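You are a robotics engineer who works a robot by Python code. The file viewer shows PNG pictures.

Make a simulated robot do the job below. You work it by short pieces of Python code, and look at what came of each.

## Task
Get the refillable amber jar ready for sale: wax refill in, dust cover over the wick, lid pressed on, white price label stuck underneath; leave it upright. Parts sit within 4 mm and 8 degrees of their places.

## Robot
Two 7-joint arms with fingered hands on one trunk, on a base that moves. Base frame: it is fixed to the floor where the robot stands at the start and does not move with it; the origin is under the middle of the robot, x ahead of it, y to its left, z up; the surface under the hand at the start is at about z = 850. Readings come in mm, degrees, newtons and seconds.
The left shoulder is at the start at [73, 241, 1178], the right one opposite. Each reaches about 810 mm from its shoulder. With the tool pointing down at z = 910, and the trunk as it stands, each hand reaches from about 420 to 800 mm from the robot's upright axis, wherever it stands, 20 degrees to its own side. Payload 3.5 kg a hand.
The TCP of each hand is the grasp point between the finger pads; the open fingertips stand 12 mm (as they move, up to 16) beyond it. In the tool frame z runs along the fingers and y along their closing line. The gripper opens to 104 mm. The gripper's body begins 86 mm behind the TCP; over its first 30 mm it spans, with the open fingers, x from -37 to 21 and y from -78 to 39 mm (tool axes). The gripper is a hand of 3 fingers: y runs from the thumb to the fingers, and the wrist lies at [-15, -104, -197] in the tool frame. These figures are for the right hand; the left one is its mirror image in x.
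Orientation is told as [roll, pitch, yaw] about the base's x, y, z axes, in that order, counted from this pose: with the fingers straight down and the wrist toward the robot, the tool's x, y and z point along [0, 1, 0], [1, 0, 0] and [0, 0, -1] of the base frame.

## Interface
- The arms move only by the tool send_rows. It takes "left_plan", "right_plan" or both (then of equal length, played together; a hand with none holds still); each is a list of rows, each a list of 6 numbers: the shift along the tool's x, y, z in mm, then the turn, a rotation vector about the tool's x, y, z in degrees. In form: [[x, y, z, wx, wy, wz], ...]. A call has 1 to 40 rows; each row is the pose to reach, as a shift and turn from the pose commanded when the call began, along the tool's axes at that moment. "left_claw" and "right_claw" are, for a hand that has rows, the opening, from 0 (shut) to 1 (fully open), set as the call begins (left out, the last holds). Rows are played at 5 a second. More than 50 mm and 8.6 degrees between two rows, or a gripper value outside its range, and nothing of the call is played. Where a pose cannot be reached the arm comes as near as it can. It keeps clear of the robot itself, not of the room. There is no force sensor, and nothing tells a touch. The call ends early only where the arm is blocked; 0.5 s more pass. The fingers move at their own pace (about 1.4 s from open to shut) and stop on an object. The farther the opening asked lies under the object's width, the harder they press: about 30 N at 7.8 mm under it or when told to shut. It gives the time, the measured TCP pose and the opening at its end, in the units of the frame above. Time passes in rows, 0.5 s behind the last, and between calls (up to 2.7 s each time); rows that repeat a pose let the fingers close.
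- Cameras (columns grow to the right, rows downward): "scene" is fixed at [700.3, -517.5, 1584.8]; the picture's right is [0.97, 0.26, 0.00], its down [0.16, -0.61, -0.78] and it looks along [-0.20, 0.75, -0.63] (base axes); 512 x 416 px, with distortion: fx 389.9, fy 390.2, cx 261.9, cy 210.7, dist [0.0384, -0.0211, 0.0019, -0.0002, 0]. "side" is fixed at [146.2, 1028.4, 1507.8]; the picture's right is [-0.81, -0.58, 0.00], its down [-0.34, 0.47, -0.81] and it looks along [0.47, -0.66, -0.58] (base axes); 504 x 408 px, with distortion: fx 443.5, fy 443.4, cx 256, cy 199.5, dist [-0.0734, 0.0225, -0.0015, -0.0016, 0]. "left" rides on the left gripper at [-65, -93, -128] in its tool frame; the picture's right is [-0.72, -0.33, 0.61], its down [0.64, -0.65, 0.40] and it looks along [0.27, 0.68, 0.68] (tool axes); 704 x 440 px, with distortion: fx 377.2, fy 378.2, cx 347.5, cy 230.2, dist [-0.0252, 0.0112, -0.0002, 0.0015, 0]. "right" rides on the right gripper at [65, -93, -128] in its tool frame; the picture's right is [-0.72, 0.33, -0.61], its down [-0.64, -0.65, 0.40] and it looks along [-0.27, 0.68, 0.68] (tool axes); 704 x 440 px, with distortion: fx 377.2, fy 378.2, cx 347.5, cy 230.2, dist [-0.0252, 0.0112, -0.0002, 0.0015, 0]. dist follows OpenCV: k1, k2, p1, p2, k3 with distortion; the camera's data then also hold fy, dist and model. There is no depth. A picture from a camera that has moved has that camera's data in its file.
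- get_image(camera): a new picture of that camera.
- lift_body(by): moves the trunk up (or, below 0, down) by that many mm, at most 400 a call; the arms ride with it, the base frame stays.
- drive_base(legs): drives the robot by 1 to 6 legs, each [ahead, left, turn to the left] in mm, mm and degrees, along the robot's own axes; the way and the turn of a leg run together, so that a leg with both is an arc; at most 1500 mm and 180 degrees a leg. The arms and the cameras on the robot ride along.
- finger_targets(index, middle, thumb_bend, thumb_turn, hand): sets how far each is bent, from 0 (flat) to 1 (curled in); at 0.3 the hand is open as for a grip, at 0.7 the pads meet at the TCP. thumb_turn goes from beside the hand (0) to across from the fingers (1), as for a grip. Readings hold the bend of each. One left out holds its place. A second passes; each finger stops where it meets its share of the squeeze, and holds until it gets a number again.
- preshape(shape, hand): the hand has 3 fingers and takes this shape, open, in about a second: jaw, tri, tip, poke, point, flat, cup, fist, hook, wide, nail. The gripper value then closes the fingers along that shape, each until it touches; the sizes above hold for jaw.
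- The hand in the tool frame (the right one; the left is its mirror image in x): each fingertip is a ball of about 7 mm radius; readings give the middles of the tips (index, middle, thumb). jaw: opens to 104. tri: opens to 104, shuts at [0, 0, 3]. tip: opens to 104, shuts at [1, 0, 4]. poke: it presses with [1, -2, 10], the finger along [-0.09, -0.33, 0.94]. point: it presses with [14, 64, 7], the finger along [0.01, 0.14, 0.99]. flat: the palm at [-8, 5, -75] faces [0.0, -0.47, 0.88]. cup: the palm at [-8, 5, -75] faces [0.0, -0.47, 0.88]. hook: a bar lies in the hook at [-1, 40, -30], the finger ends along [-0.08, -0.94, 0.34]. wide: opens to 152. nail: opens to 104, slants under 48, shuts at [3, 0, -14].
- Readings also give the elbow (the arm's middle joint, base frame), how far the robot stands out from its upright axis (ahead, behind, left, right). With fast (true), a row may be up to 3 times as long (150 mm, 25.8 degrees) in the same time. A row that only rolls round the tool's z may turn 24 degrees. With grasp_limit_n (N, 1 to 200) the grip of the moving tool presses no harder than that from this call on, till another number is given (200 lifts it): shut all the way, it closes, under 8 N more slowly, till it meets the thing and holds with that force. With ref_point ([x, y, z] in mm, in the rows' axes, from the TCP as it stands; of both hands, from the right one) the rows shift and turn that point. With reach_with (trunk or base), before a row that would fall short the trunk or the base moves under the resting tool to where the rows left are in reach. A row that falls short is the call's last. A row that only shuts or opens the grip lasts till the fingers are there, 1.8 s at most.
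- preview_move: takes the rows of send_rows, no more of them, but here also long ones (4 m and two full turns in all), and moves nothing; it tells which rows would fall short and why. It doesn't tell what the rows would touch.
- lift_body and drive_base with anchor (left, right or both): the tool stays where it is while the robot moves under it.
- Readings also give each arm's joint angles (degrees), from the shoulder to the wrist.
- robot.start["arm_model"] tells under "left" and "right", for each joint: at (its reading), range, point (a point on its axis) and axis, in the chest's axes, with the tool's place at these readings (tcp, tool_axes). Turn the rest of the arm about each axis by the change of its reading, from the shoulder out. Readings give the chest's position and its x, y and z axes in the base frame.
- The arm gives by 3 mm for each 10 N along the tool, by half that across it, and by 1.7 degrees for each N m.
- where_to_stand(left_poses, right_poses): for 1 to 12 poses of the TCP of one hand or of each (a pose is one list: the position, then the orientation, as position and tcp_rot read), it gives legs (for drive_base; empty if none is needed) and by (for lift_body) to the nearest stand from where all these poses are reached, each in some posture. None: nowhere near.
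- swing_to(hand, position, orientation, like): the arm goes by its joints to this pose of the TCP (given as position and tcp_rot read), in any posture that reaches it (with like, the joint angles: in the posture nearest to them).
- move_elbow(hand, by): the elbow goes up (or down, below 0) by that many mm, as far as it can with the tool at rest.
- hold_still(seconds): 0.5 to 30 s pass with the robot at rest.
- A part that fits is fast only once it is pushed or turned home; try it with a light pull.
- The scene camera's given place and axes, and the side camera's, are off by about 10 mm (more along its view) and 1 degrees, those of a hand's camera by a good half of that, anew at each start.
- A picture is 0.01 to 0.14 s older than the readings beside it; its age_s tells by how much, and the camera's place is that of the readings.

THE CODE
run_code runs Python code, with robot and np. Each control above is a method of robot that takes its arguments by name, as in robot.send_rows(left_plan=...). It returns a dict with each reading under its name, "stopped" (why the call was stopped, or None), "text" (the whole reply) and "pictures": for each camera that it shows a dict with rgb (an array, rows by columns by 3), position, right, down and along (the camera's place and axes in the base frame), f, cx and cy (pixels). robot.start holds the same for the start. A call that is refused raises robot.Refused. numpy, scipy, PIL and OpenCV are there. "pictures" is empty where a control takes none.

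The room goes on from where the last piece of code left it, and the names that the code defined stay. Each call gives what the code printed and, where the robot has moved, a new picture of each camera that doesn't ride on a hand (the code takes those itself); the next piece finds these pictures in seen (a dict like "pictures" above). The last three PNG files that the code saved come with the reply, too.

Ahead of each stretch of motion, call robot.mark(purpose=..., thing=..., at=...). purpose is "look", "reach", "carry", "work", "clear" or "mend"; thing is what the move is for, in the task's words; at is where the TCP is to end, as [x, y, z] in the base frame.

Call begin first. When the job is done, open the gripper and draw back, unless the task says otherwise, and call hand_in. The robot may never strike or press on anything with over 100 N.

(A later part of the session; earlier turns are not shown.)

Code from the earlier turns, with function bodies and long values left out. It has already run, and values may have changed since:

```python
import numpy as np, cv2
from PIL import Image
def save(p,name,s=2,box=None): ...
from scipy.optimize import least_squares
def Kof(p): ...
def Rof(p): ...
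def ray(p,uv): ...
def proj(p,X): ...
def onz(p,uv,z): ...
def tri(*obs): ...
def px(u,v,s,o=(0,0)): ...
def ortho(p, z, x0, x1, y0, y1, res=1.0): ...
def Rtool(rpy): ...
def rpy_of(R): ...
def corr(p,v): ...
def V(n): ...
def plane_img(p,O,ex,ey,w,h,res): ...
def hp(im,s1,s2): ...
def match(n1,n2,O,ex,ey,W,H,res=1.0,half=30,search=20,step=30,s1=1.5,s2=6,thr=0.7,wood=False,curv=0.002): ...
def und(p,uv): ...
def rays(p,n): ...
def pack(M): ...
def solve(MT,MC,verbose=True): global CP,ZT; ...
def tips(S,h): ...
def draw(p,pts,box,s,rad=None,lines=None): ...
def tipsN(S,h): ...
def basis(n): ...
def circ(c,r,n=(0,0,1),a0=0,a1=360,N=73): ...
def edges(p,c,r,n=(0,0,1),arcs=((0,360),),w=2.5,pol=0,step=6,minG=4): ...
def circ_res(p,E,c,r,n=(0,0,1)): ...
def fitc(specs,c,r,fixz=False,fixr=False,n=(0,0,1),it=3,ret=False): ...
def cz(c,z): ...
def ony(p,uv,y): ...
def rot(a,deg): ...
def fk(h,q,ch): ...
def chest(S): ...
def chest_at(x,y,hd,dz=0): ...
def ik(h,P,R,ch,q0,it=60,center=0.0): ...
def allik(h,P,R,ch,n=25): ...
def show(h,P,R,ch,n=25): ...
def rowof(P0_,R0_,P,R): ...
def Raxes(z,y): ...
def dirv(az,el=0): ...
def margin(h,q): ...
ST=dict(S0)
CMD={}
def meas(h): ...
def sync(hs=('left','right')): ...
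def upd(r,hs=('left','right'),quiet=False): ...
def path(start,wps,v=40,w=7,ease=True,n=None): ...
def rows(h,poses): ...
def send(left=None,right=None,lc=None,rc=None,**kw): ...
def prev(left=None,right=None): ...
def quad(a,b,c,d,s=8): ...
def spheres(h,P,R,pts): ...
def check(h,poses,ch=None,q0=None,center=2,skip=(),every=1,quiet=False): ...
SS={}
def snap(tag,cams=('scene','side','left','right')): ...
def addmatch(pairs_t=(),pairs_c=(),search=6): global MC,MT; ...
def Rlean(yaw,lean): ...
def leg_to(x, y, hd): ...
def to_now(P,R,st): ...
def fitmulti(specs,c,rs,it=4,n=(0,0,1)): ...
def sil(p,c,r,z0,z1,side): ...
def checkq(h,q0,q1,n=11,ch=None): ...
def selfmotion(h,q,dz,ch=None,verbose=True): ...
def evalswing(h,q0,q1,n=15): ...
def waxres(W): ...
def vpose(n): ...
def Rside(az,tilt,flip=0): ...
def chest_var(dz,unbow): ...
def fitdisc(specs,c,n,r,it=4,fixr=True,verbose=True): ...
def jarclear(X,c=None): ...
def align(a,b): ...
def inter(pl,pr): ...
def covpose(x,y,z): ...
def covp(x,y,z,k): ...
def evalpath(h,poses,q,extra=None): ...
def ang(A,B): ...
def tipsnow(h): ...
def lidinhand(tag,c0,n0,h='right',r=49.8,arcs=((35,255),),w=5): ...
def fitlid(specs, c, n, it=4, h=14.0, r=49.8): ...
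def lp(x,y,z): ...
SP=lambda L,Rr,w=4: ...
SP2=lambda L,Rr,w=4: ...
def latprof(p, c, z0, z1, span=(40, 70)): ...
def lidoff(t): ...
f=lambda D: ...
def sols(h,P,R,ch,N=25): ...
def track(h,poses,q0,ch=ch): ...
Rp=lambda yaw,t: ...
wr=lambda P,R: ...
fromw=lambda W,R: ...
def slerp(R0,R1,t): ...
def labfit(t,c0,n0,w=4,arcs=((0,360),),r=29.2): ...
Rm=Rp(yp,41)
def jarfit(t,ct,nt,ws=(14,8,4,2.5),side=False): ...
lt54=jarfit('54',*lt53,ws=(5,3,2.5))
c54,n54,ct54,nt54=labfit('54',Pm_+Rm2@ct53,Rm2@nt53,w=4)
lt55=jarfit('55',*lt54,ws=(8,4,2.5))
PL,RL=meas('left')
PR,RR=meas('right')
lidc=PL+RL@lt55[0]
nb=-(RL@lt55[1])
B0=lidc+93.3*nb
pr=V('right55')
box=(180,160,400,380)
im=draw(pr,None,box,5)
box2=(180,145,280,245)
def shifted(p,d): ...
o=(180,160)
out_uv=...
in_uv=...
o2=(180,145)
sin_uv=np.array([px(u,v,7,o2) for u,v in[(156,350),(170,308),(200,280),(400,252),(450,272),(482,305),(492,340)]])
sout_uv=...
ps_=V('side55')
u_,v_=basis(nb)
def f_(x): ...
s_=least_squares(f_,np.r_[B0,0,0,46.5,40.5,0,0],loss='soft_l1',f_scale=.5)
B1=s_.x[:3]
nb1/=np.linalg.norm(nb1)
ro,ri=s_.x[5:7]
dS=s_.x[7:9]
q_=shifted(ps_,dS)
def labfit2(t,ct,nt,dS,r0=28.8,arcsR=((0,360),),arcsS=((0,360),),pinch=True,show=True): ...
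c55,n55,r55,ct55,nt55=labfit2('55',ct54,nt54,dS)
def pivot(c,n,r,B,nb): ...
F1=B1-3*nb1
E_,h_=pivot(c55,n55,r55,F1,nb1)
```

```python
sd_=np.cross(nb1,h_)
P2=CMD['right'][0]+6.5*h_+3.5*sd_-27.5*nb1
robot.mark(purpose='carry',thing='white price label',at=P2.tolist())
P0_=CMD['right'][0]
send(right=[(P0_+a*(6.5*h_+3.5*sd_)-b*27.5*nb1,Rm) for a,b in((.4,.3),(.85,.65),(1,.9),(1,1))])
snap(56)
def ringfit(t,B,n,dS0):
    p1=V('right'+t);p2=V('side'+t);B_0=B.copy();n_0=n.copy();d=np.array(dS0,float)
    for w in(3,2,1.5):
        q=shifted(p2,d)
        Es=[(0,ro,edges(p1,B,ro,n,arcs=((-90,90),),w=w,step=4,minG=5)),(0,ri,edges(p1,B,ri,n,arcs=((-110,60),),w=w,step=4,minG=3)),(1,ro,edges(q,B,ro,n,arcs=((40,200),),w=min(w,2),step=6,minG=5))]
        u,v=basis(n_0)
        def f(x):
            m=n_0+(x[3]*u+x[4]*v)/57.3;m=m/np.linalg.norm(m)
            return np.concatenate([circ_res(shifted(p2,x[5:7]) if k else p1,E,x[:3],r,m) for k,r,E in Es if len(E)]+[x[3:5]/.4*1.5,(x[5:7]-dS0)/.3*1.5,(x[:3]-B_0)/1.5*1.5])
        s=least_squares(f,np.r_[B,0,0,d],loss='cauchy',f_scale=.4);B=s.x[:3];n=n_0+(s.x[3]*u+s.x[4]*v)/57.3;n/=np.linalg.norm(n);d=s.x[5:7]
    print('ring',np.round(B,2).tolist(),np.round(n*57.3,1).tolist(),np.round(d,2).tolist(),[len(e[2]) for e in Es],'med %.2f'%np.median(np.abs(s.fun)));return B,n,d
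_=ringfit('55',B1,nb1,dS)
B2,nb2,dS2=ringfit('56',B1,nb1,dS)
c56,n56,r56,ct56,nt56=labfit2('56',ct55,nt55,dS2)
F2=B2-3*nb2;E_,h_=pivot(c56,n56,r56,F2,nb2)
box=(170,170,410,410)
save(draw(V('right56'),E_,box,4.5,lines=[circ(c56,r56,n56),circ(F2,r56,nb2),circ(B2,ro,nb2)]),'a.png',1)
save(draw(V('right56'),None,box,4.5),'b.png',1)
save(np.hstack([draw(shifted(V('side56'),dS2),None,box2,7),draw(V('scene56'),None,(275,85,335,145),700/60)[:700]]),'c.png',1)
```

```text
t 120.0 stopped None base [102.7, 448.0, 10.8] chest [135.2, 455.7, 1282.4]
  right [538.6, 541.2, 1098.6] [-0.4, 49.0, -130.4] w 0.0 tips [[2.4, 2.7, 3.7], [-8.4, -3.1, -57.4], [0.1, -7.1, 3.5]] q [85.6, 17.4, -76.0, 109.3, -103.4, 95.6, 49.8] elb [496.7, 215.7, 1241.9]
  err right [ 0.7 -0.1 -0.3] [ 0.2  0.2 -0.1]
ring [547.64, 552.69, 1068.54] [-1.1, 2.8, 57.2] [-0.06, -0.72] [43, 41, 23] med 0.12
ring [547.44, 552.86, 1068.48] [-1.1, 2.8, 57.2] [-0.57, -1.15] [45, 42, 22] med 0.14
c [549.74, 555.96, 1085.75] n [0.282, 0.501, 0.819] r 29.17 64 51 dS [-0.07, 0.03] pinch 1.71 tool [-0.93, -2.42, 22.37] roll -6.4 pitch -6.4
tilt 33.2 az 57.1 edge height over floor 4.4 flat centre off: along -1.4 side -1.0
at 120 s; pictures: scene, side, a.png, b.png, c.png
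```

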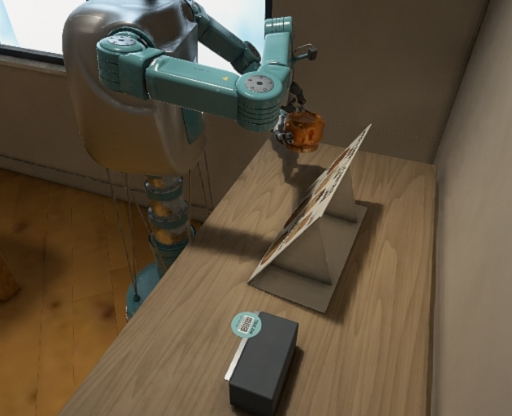

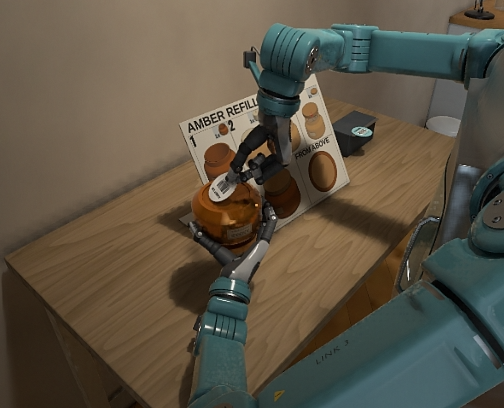

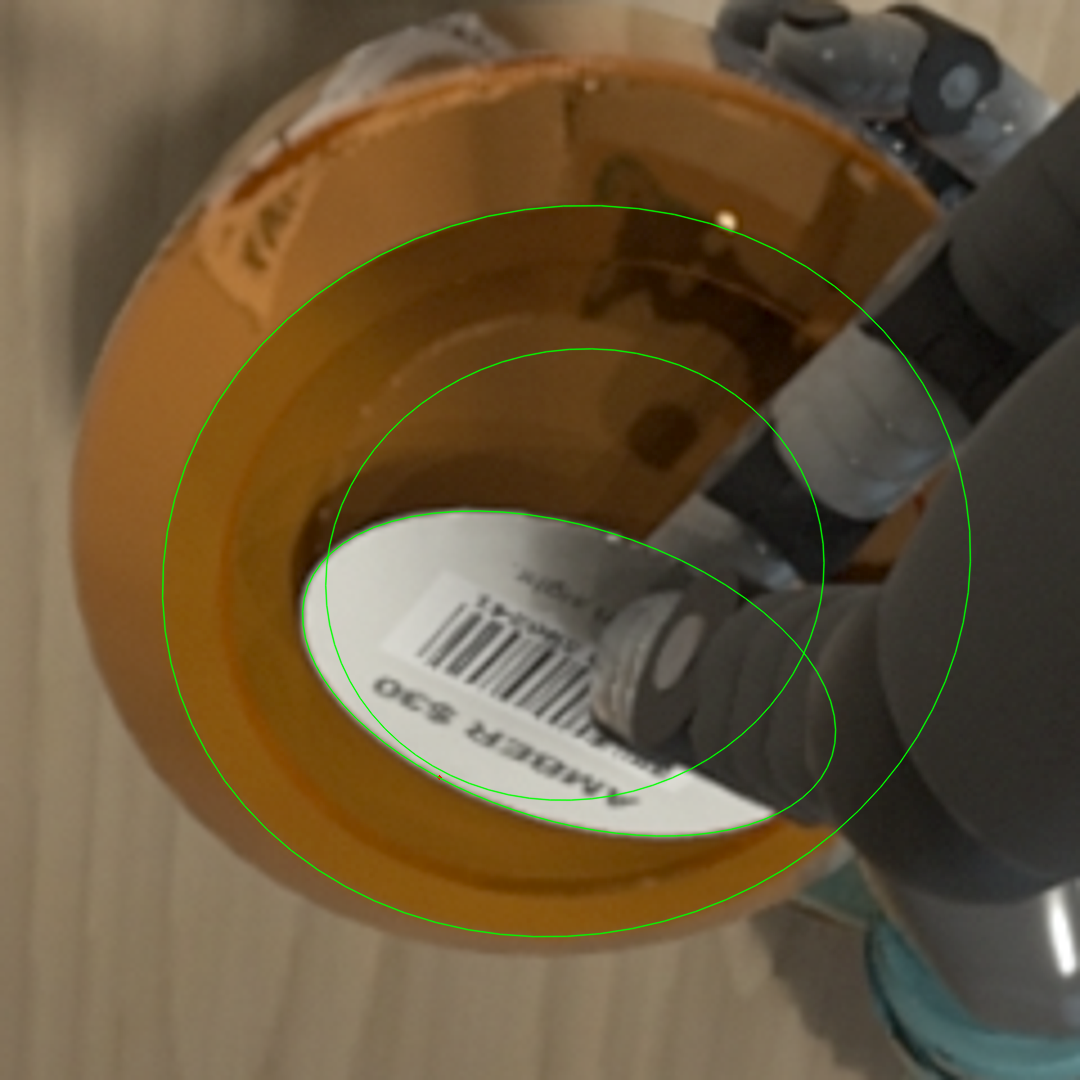

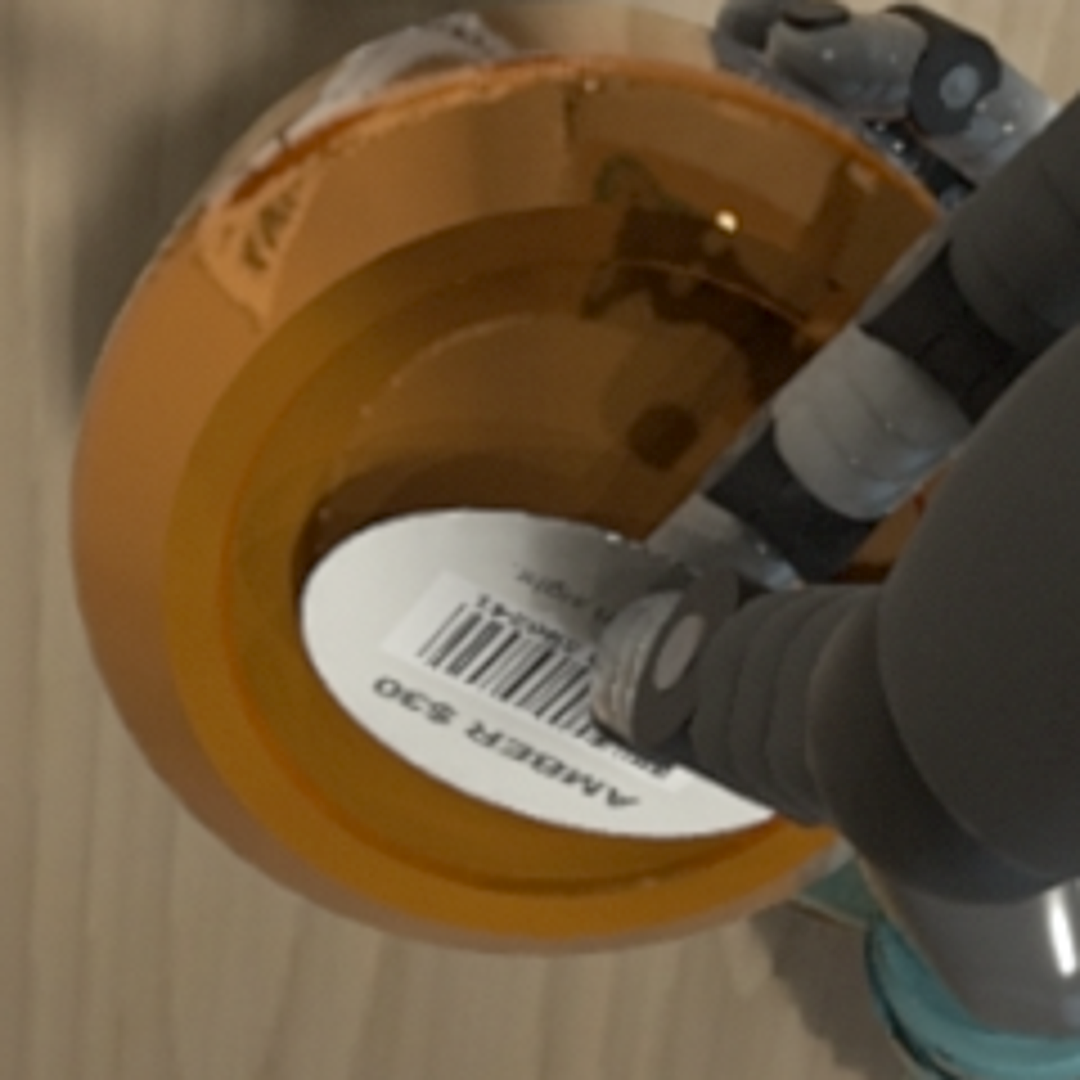

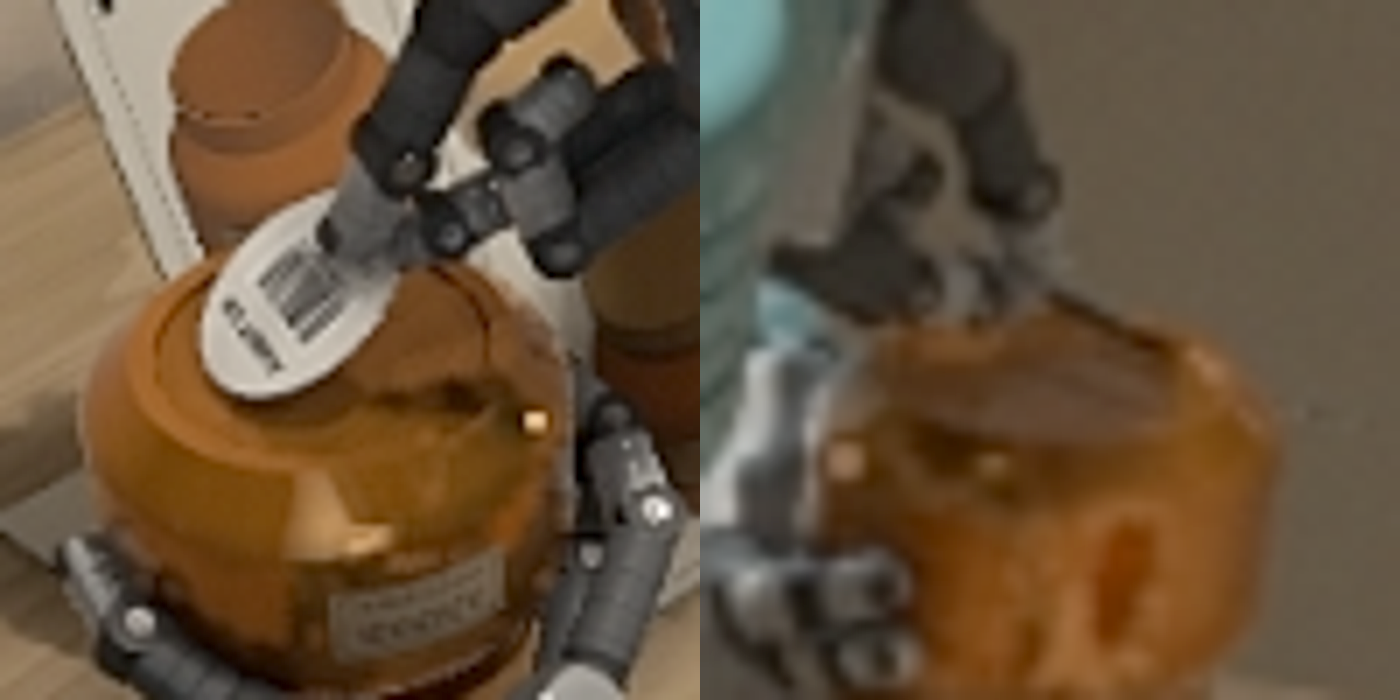

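```python
def mirror(X,F,n): return X-2*np.outer((X-F)@n,n)
p6=V('right56');cam=p6['position']
box3=(220,235,340,335)
def enh(p,box,s,lines=()):
    im=np.array(Image.fromarray(p['rgb']).crop(box).resize((int((box[2]-box[0])*s),int((box[3]-box[1])*s)),Image.BICUBIC)).astype(float)
    im=np.ascontiguousarray(np.clip(im*2.2,0,255).astype(np.uint8));f=lambda uv:((uv-np.array(box[:2])+.5)*s-.5)
    for ln,col in lines: cv2.polylines(im,[np.round(f(proj(p,ln))*8).astype(np.int32)],False,col,1,cv2.LINE_AA,3)
    return im
L=[]
for k,col in((1,(0,255,0)),(1.015,(0,128,255)),(1.03,(255,0,255))):
    c_=cam+(c56-cam)*k;r_=r56*k;pivot(c_,n56,r_,F2,nb2);L.append((mirror(circ(c_,r_,n56),F2,nb2),col))
save(np.hstack([enh(p6,box3,6),enh(p6,box3,6,L)]),'a.png',1)
p5=V('right55');L5=[]
box4=(215,230,340,335)
for k,col in((.985,(0,255,0)),(1.0,(0,128,255)),(1.015,(255,0,255))):
    cam5=p5['position'];c_=cam5+(c55-cam5)*k;r_=r55*k;L5.append((mirror(circ(c_,r_,n55),F1,nb1),col))
save(np.hstack([enh(p5,box4,6),enh(p5,box4,6,L5)]),'b.png',1)
```

```text
tilt 33.2 az 57.1 edge height over floor 4.4 flat centre off: along -1.4 side -1.0
tilt 33.2 az 57.1 edge height over floor 1.7 flat centre off: along -0.4 side -0.1
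tilt 33.2 az 57.1 edge height over floor -1.0 flat centre off: along 0.6 side 0.8
at 120 s; pictures: a.png, b.png
```

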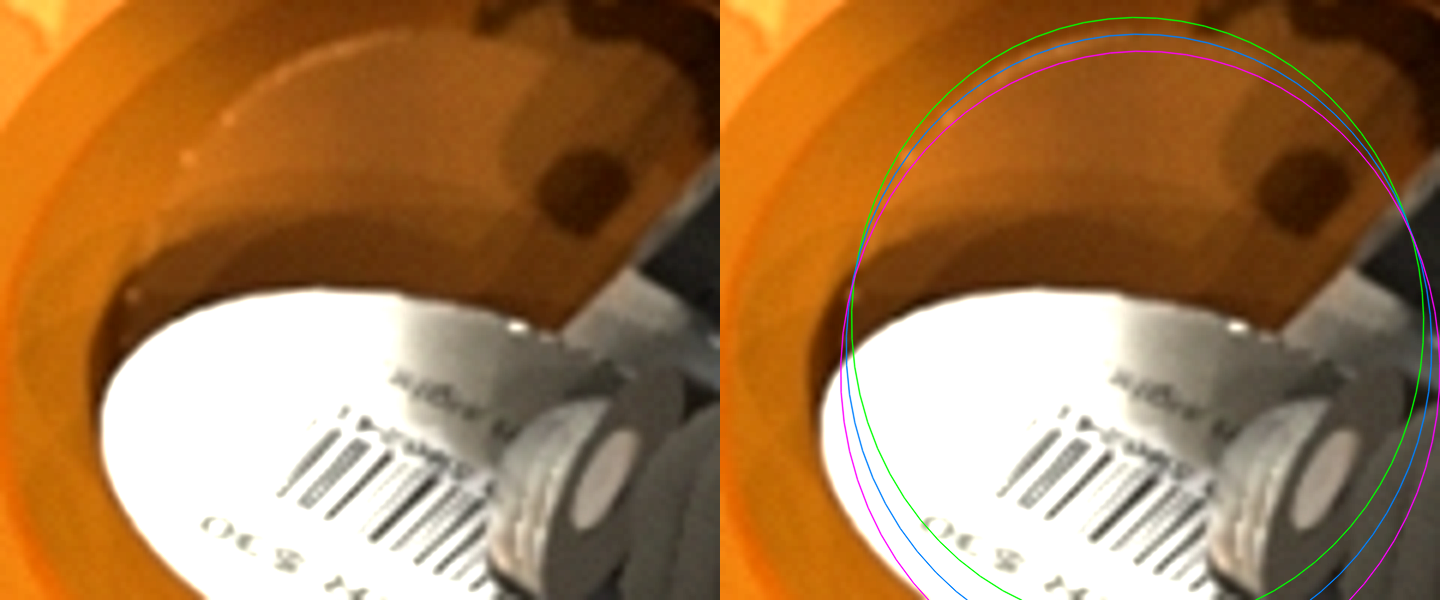

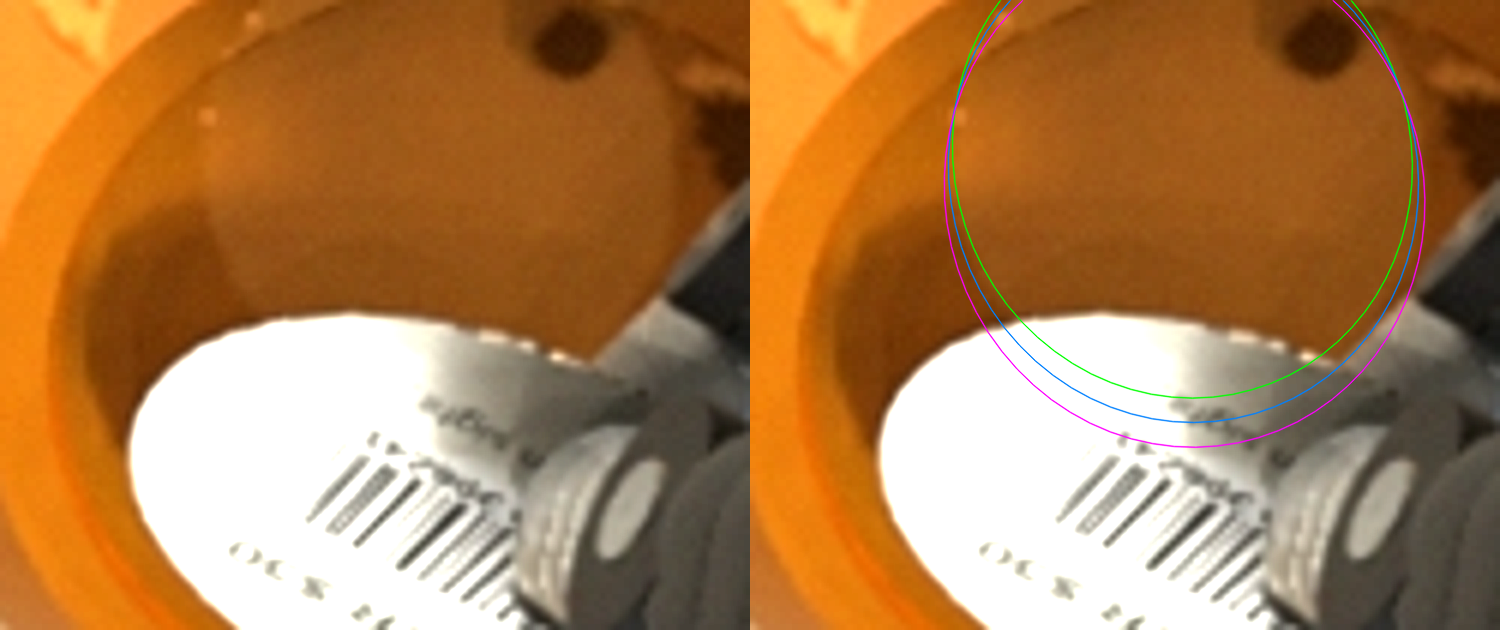

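```python
k_=1.014;cE=cam+(c56-cam)*k_;rE=r56*k_
E_,h_=pivot(cE,n56,rE,F2,nb2);sd_=np.cross(nb2,h_)
PR,RR=meas('right');ctE=(cE-PR)@RR;print(ctE)
Pc_,Rc_=CMD['right'];off=Pc_-PR*1.0
Ec=E_+off*0.5
def stand(a,f):
    Q=rot(sd_,a);return (Ec+Q@(Pc_-Ec)+f*(0.8*h_-1.0*nb2),Q@Rc_)
rows_=[stand(6,.3),stand(12,.7),stand(15,1)]
print(rpy_of(rows_[-1][1]),rows_[-1][0],rows_[-1][1][:,2])
check('right',rows_)
Pz,Rz=rows_[-1]
prev(right=rows_+[(Pz-5*Rz[:,1],Rz),(Pz-5*Rz[:,1]-32*Rz[:,2],Rz)])
```

```text
tilt 33.2 az 57.1 edge height over floor 1.9 flat centre off: along -0.5 side -0.1
[-1.8 -1.2 24.5]
[   2.3   34.1 -129.1] [ 543.4  550.5 1108.1] [ 0.4  0.4 -0.8]
0 [ 540.  545. 1103.] e0 [ 90  13 -78 102 -97  98  48] m17 elb [ 502.  237. 1265.] (168, 'fing', 'card')
1 [ 542.  548. 1107.] e0 [ 94  10 -81  94 -91 100  46] m15 elb [ 501.  258. 1283.] (172, 'fing', 'card')
2 [ 543.  550. 1108.] e0 [ 96   7 -83  90 -87 100  44] m15 elb [ 499.  269. 1295.] (173, 'fing', 'card')
every row is in reach
right fingertips at the last pose, as now bent (base frame): [[535.0, 538.0, 1132.0], [506.0, 524.0, 1187.0], [538.0, 545.0, 1139.0]]
at 120 s; pictures: scene, side
```

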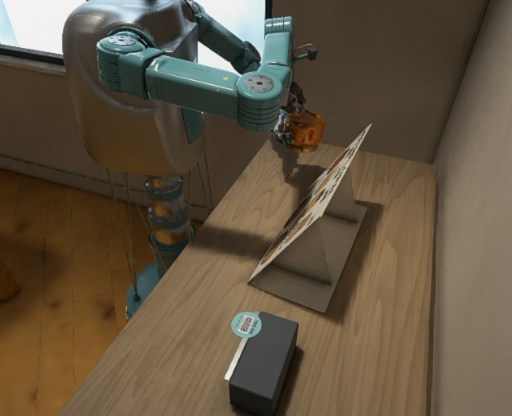

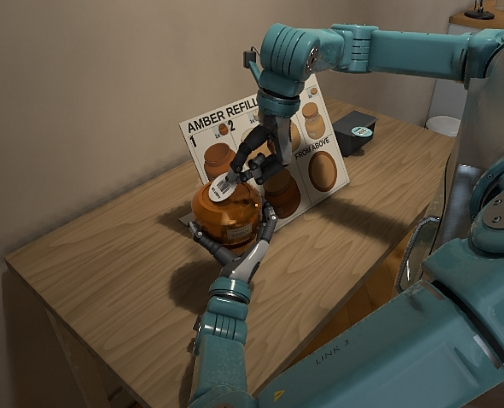

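```python
robot.mark(purpose='carry',thing='white price label',at=Pz.tolist())
send(right=[stand(4,.2),stand(9,.5),stand(13,.8),stand(15,1)])
snap(57)
B3,nb3,dS3=ringfit('57',B2,nb2,dS2)
c57,n57,r57,ct57,nt57=labfit2('57',ctE,nt56,dS3)
F3=B3-3*nb3
p7=V('right57');cam7=p7['position'];L=[]
for k,col in((.985,(255,255,0)),(1,(0,255,0)),(1.015,(0,128,255)),(1.03,(255,0,255))):
    c_=cam7+(c57-cam7)*k;r_=r57*k;pivot(c_,n57,r_,F3,nb3);L.append((mirror(circ(c_,r_,n57),F3,nb3),col))
box3=(215,200,365,350)
save(np.hstack([enh(p7,box3,5),enh(p7,box3,5,L)]),'a.png',1)
save(draw(p7,None,box,4.5,lines=[circ(c57,r57,n57),circ(F3,r57,nb3),circ(B3,ro,nb3)]),'b.png',1)
save(np.hstack([draw(shifted(V('side57'),dS3),None,box2,7),draw(V('scene57'),None,(275,85,335,145),700/60)[:700]]),'c.png',1)
```

```text
t 121.3 stopped None base [102.7, 448.0, 10.8] chest [135.2, 455.6, 1281.7]
  right [543.5, 548.8, 1107.1] [2.4, 34.2, -128.9] w 0.0 tips [[2.4, 2.7, 3.7], [-8.4, -3.1, -57.4], [0.1, -7.1, 3.5]] q [95.2, 7.8, -82.1, 90.6, -88.5, 101.4, 44.1] elb [499.2, 267.0, 1290.2]
  err right [ 0.1 -1.7 -1. ] [ 0.  -0.1  0.1]
ring [547.03, 552.48, 1068.55] [-1.1, 2.8, 57.2] [-1.11, -1.08] [43, 39, 22] med 0.13
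c [553.52, 560.16, 1091.84] n [0.382, 0.668, 0.638] r 28.81 62 17 dS [0.03, 1.82] pinch 0.04 tool [-0.23, -3.94, 21.13] roll -6.7 pitch -6.1
tilt 48.5 az 58.2 edge height over floor 7.9 flat centre off: along -0.8 side -3.3
tilt 48.5 az 58.2 edge height over floor 4.9 flat centre off: along -0.5 side -2.4
tilt 48.5 az 58.2 edge height over floor 2.0 flat centre off: along -0.2 side -1.6
tilt 48.5 az 58.2 edge height over floor -0.9 flat centre off: along 0.0 side -0.7
at 121 s; pictures: scene, side, a.png, b.png, c.png
```

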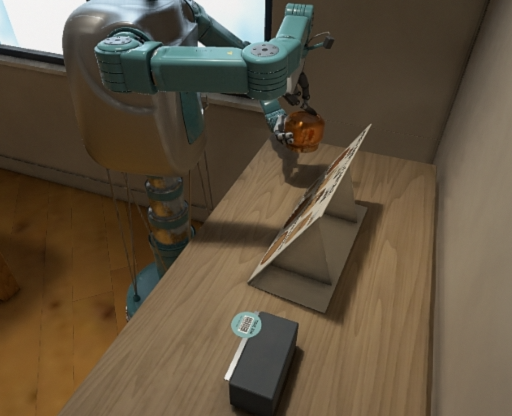

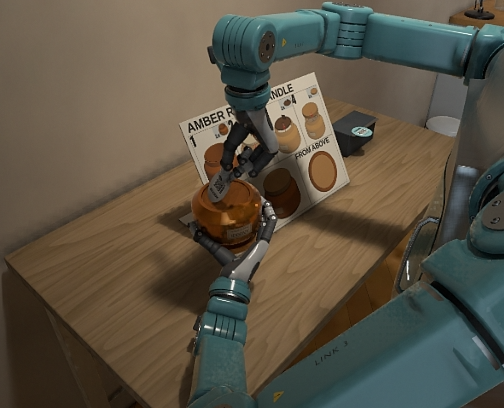

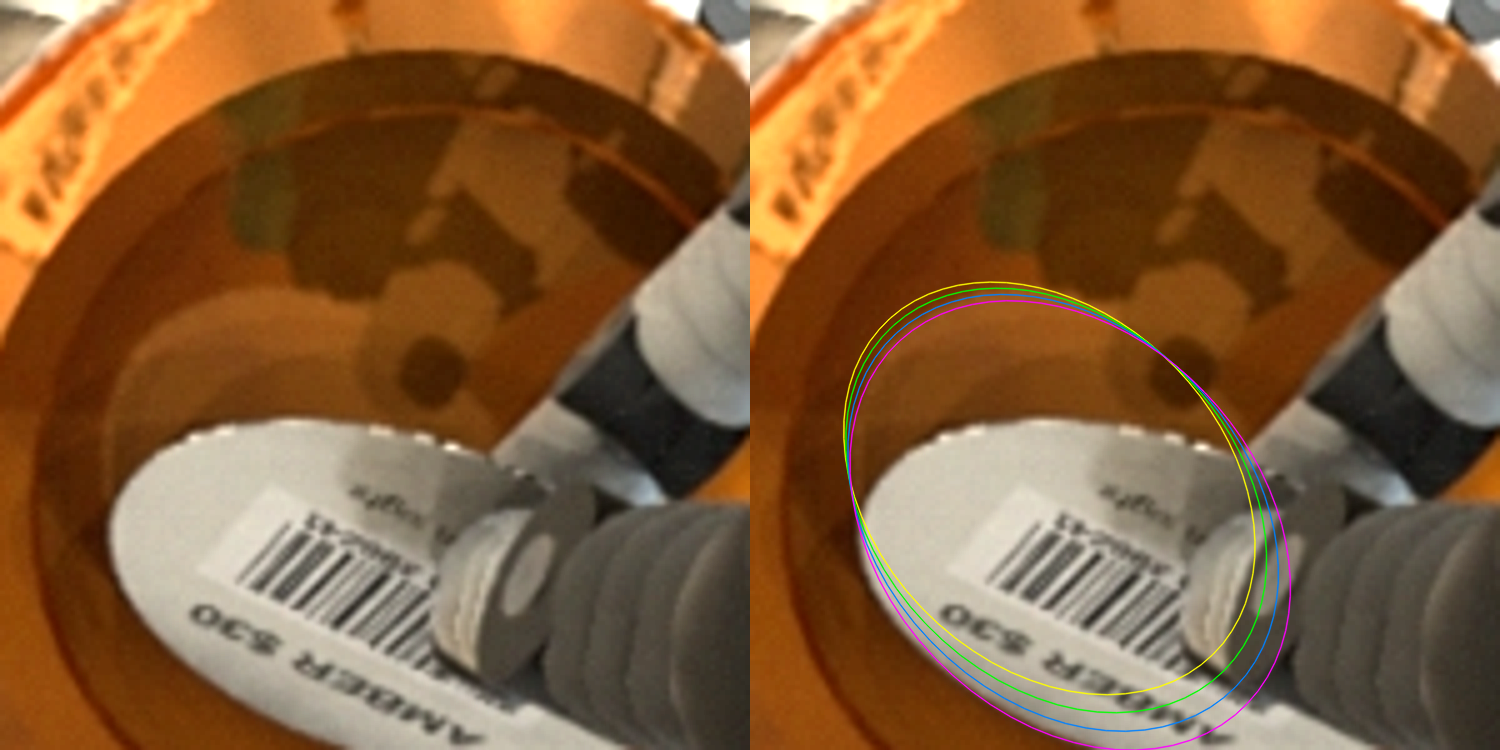

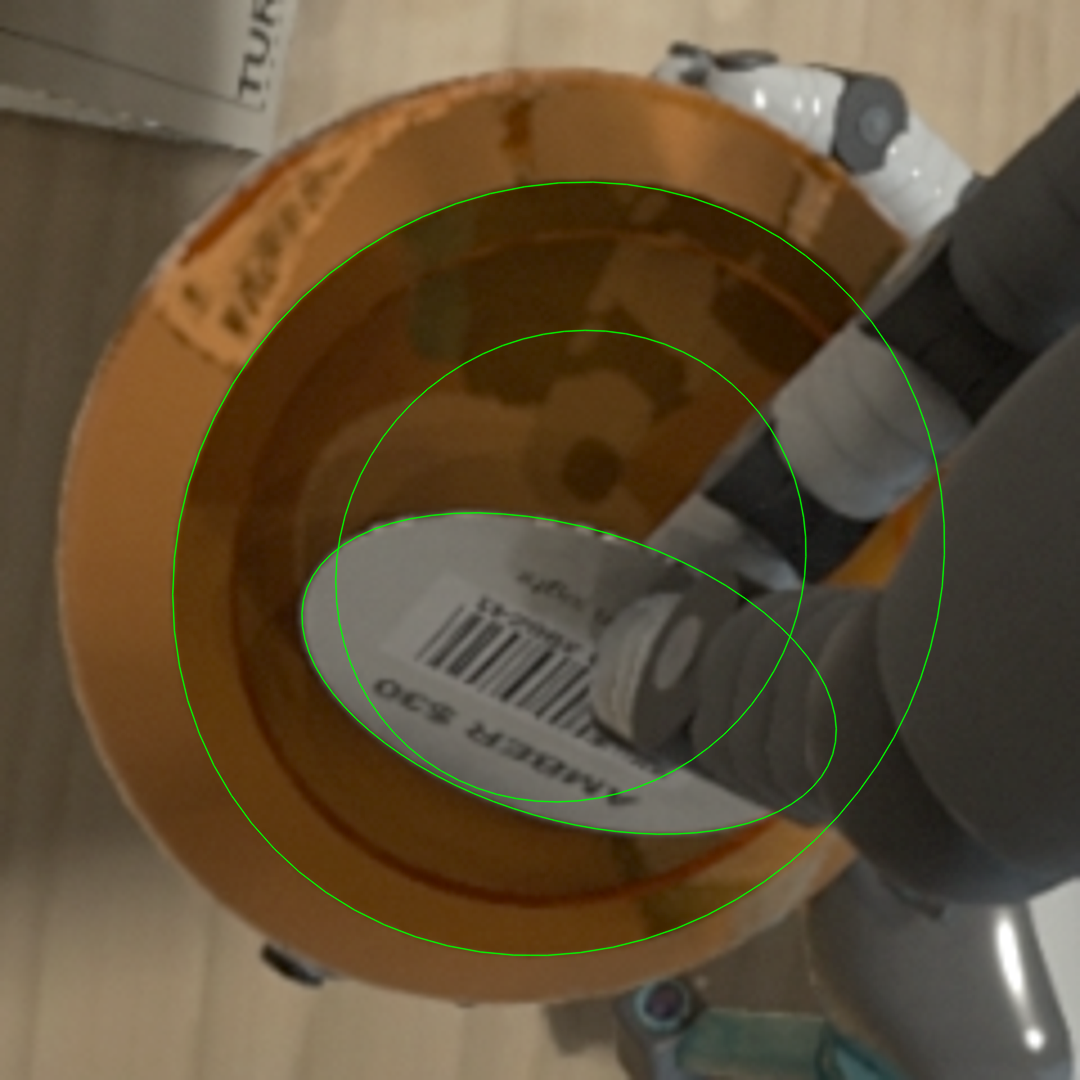

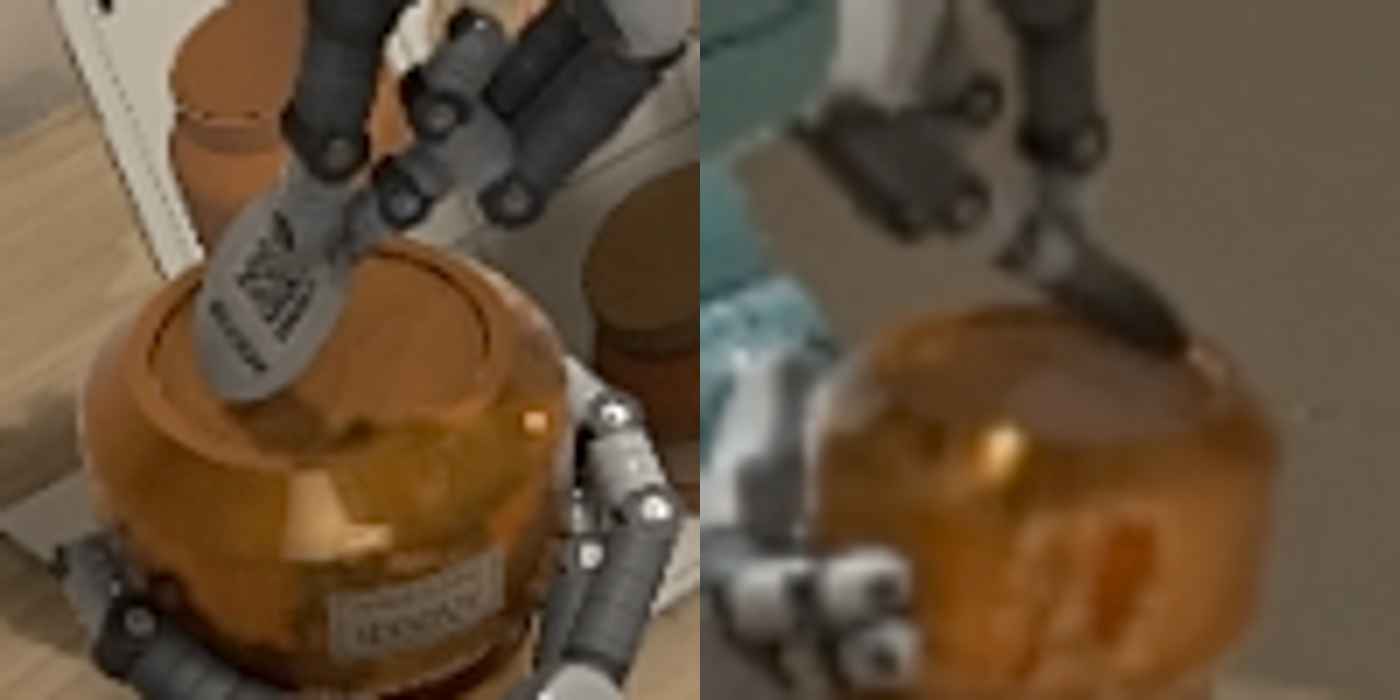

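```python
Pc_,Rc_=CMD['right']
h_=n57-nb3*(n57@nb3);h_/=np.linalg.norm(h_);d_=h_-n57*(h_@n57);d_/=np.linalg.norm(d_);sd_=np.cross(nb3,h_)
base_=Pc_+4.5*n57+1.6*sd_+0.5*d_
Pend=base_-28*d_
robot.mark(purpose='clear',thing='white price label',at=Pend.tolist())
send(right=[(Pc_+.6*(base_-Pc_),Rc_),(base_,Rc_),(base_-14*d_,Rc_),(Pend,Rc_)],rc=0.08)
snap(58)
save(V('right58'),'a.png',2)
save(np.hstack([draw(shifted(V('side58'),dS3),None,box2,7),draw(V('scene58'),None,(275,85,335,145),700/60)[:700]]),'c.png',1)
```

```text
t 122.5 stopped None base [102.7, 448.0, 10.8] chest [133.1, 455.7, 1288.7]
  right [534.9, 538.6, 1131.2] [2.4, 34.3, -129.0] w 7.7 tips [[1.2, 9.8, 3.8], [-9.5, -3.8, -54.0], [0.1, -11.6, 3.0]] q [100.8, 10.1, -85.4, 93.7, -82.5, 98.6, 45.5] elb [499.7, 256.4, 1326.7]
  err right [ 1.2 -1.2 -0.9] [ 0.1 -0.1  0. ]
at 123 s; pictures: scene, side, a.png, c.png
```

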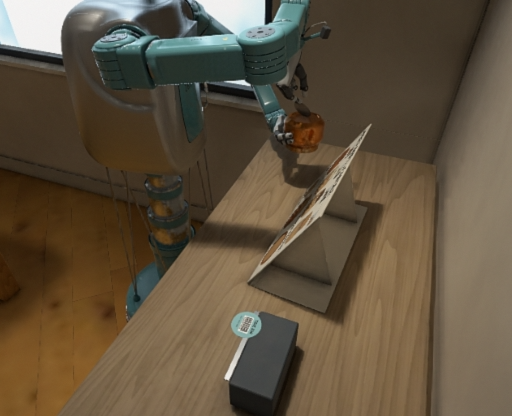

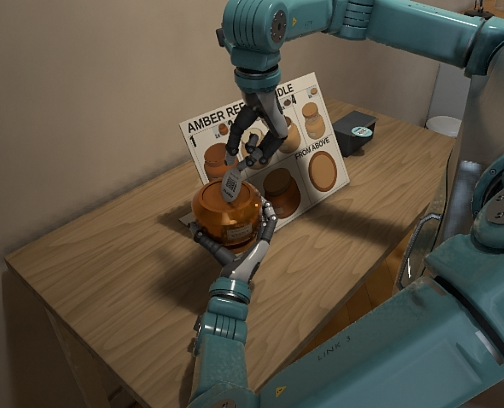

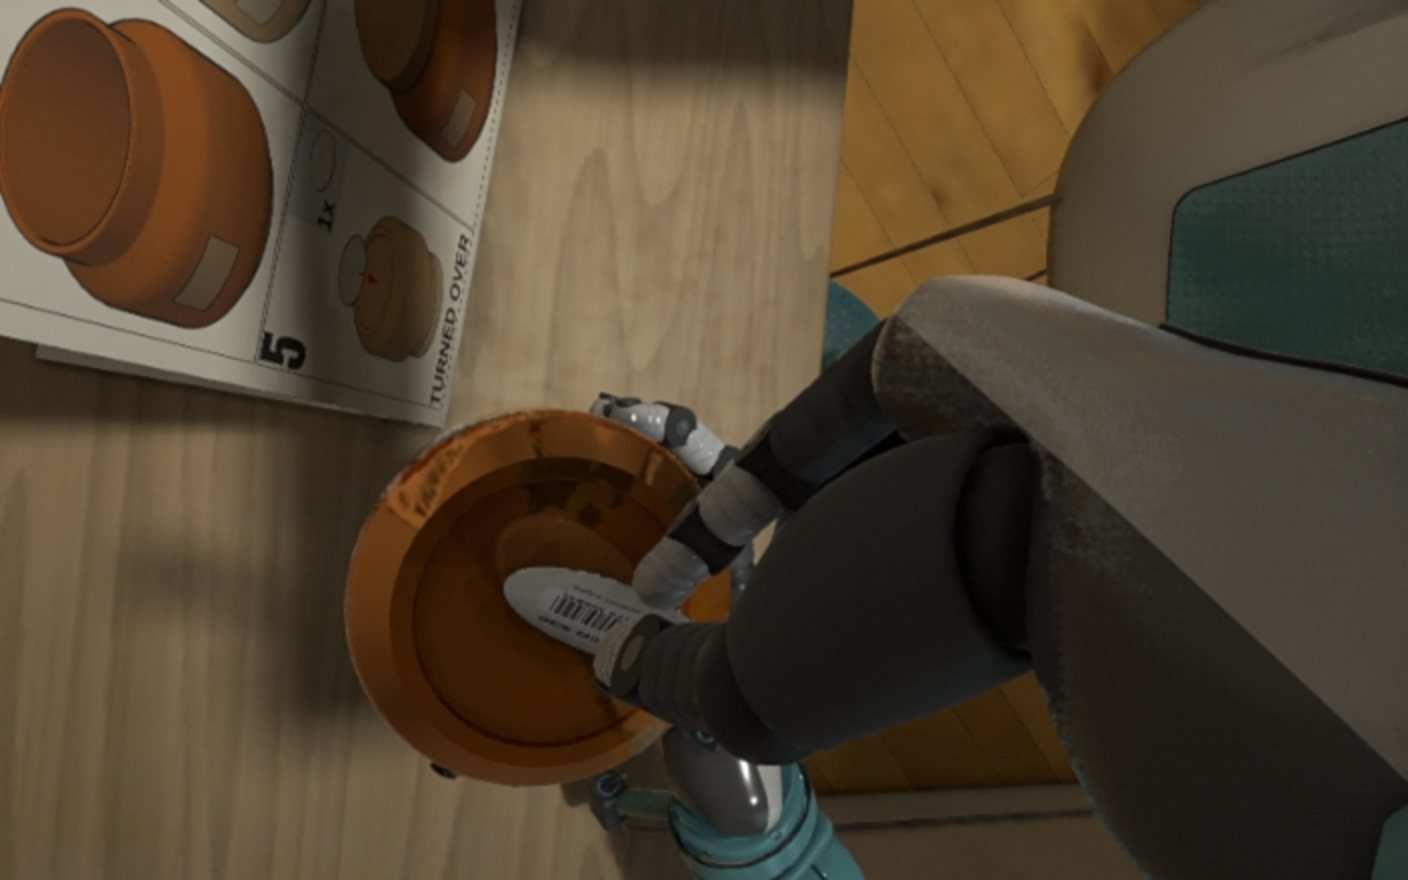

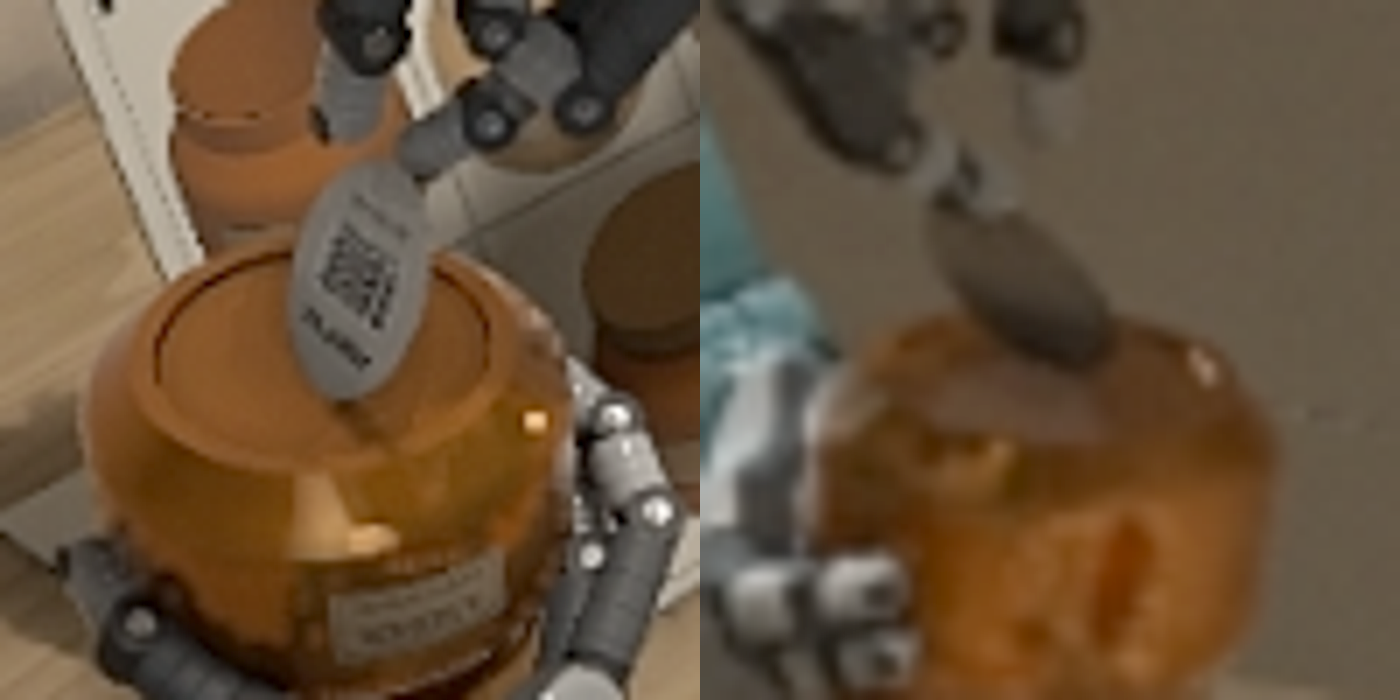

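```python
B4,nb4,dS4=ringfit('58',B3,nb3,dS3);F4=B4-3*nb4
p8=V('right58');q8=shifted(V('side58'),dS4);s8=V('scene58')
box5=(235,255,365,350)
save(enh(p8,box5,9),'a.png',1)
save(np.hstack([draw(q8,None,(205,150,260,215),12),draw(s8,None,(288,85,328,125),19.5)[:780]]),'b.png',1)
print(tipsnow('right'),tips(ST,'right'))
```

```text
ring [548.82, 551.94, 1068.52] [-1.1, 2.8, 57.2] [-0.2, -0.26] [41, 38, 24] med 0.10
[[  2.   10.9   3.6]
 [ -9.   -4.1 -51.9]
 [  1.  -10.6   2.5]] [[ 532.2  533.1 1122.6]
 [ 508.7  525.  1177.6]
 [ 542.2  547.2 1135.3]]
at 123 s; pictures: scene, side, a.png, b.png
```

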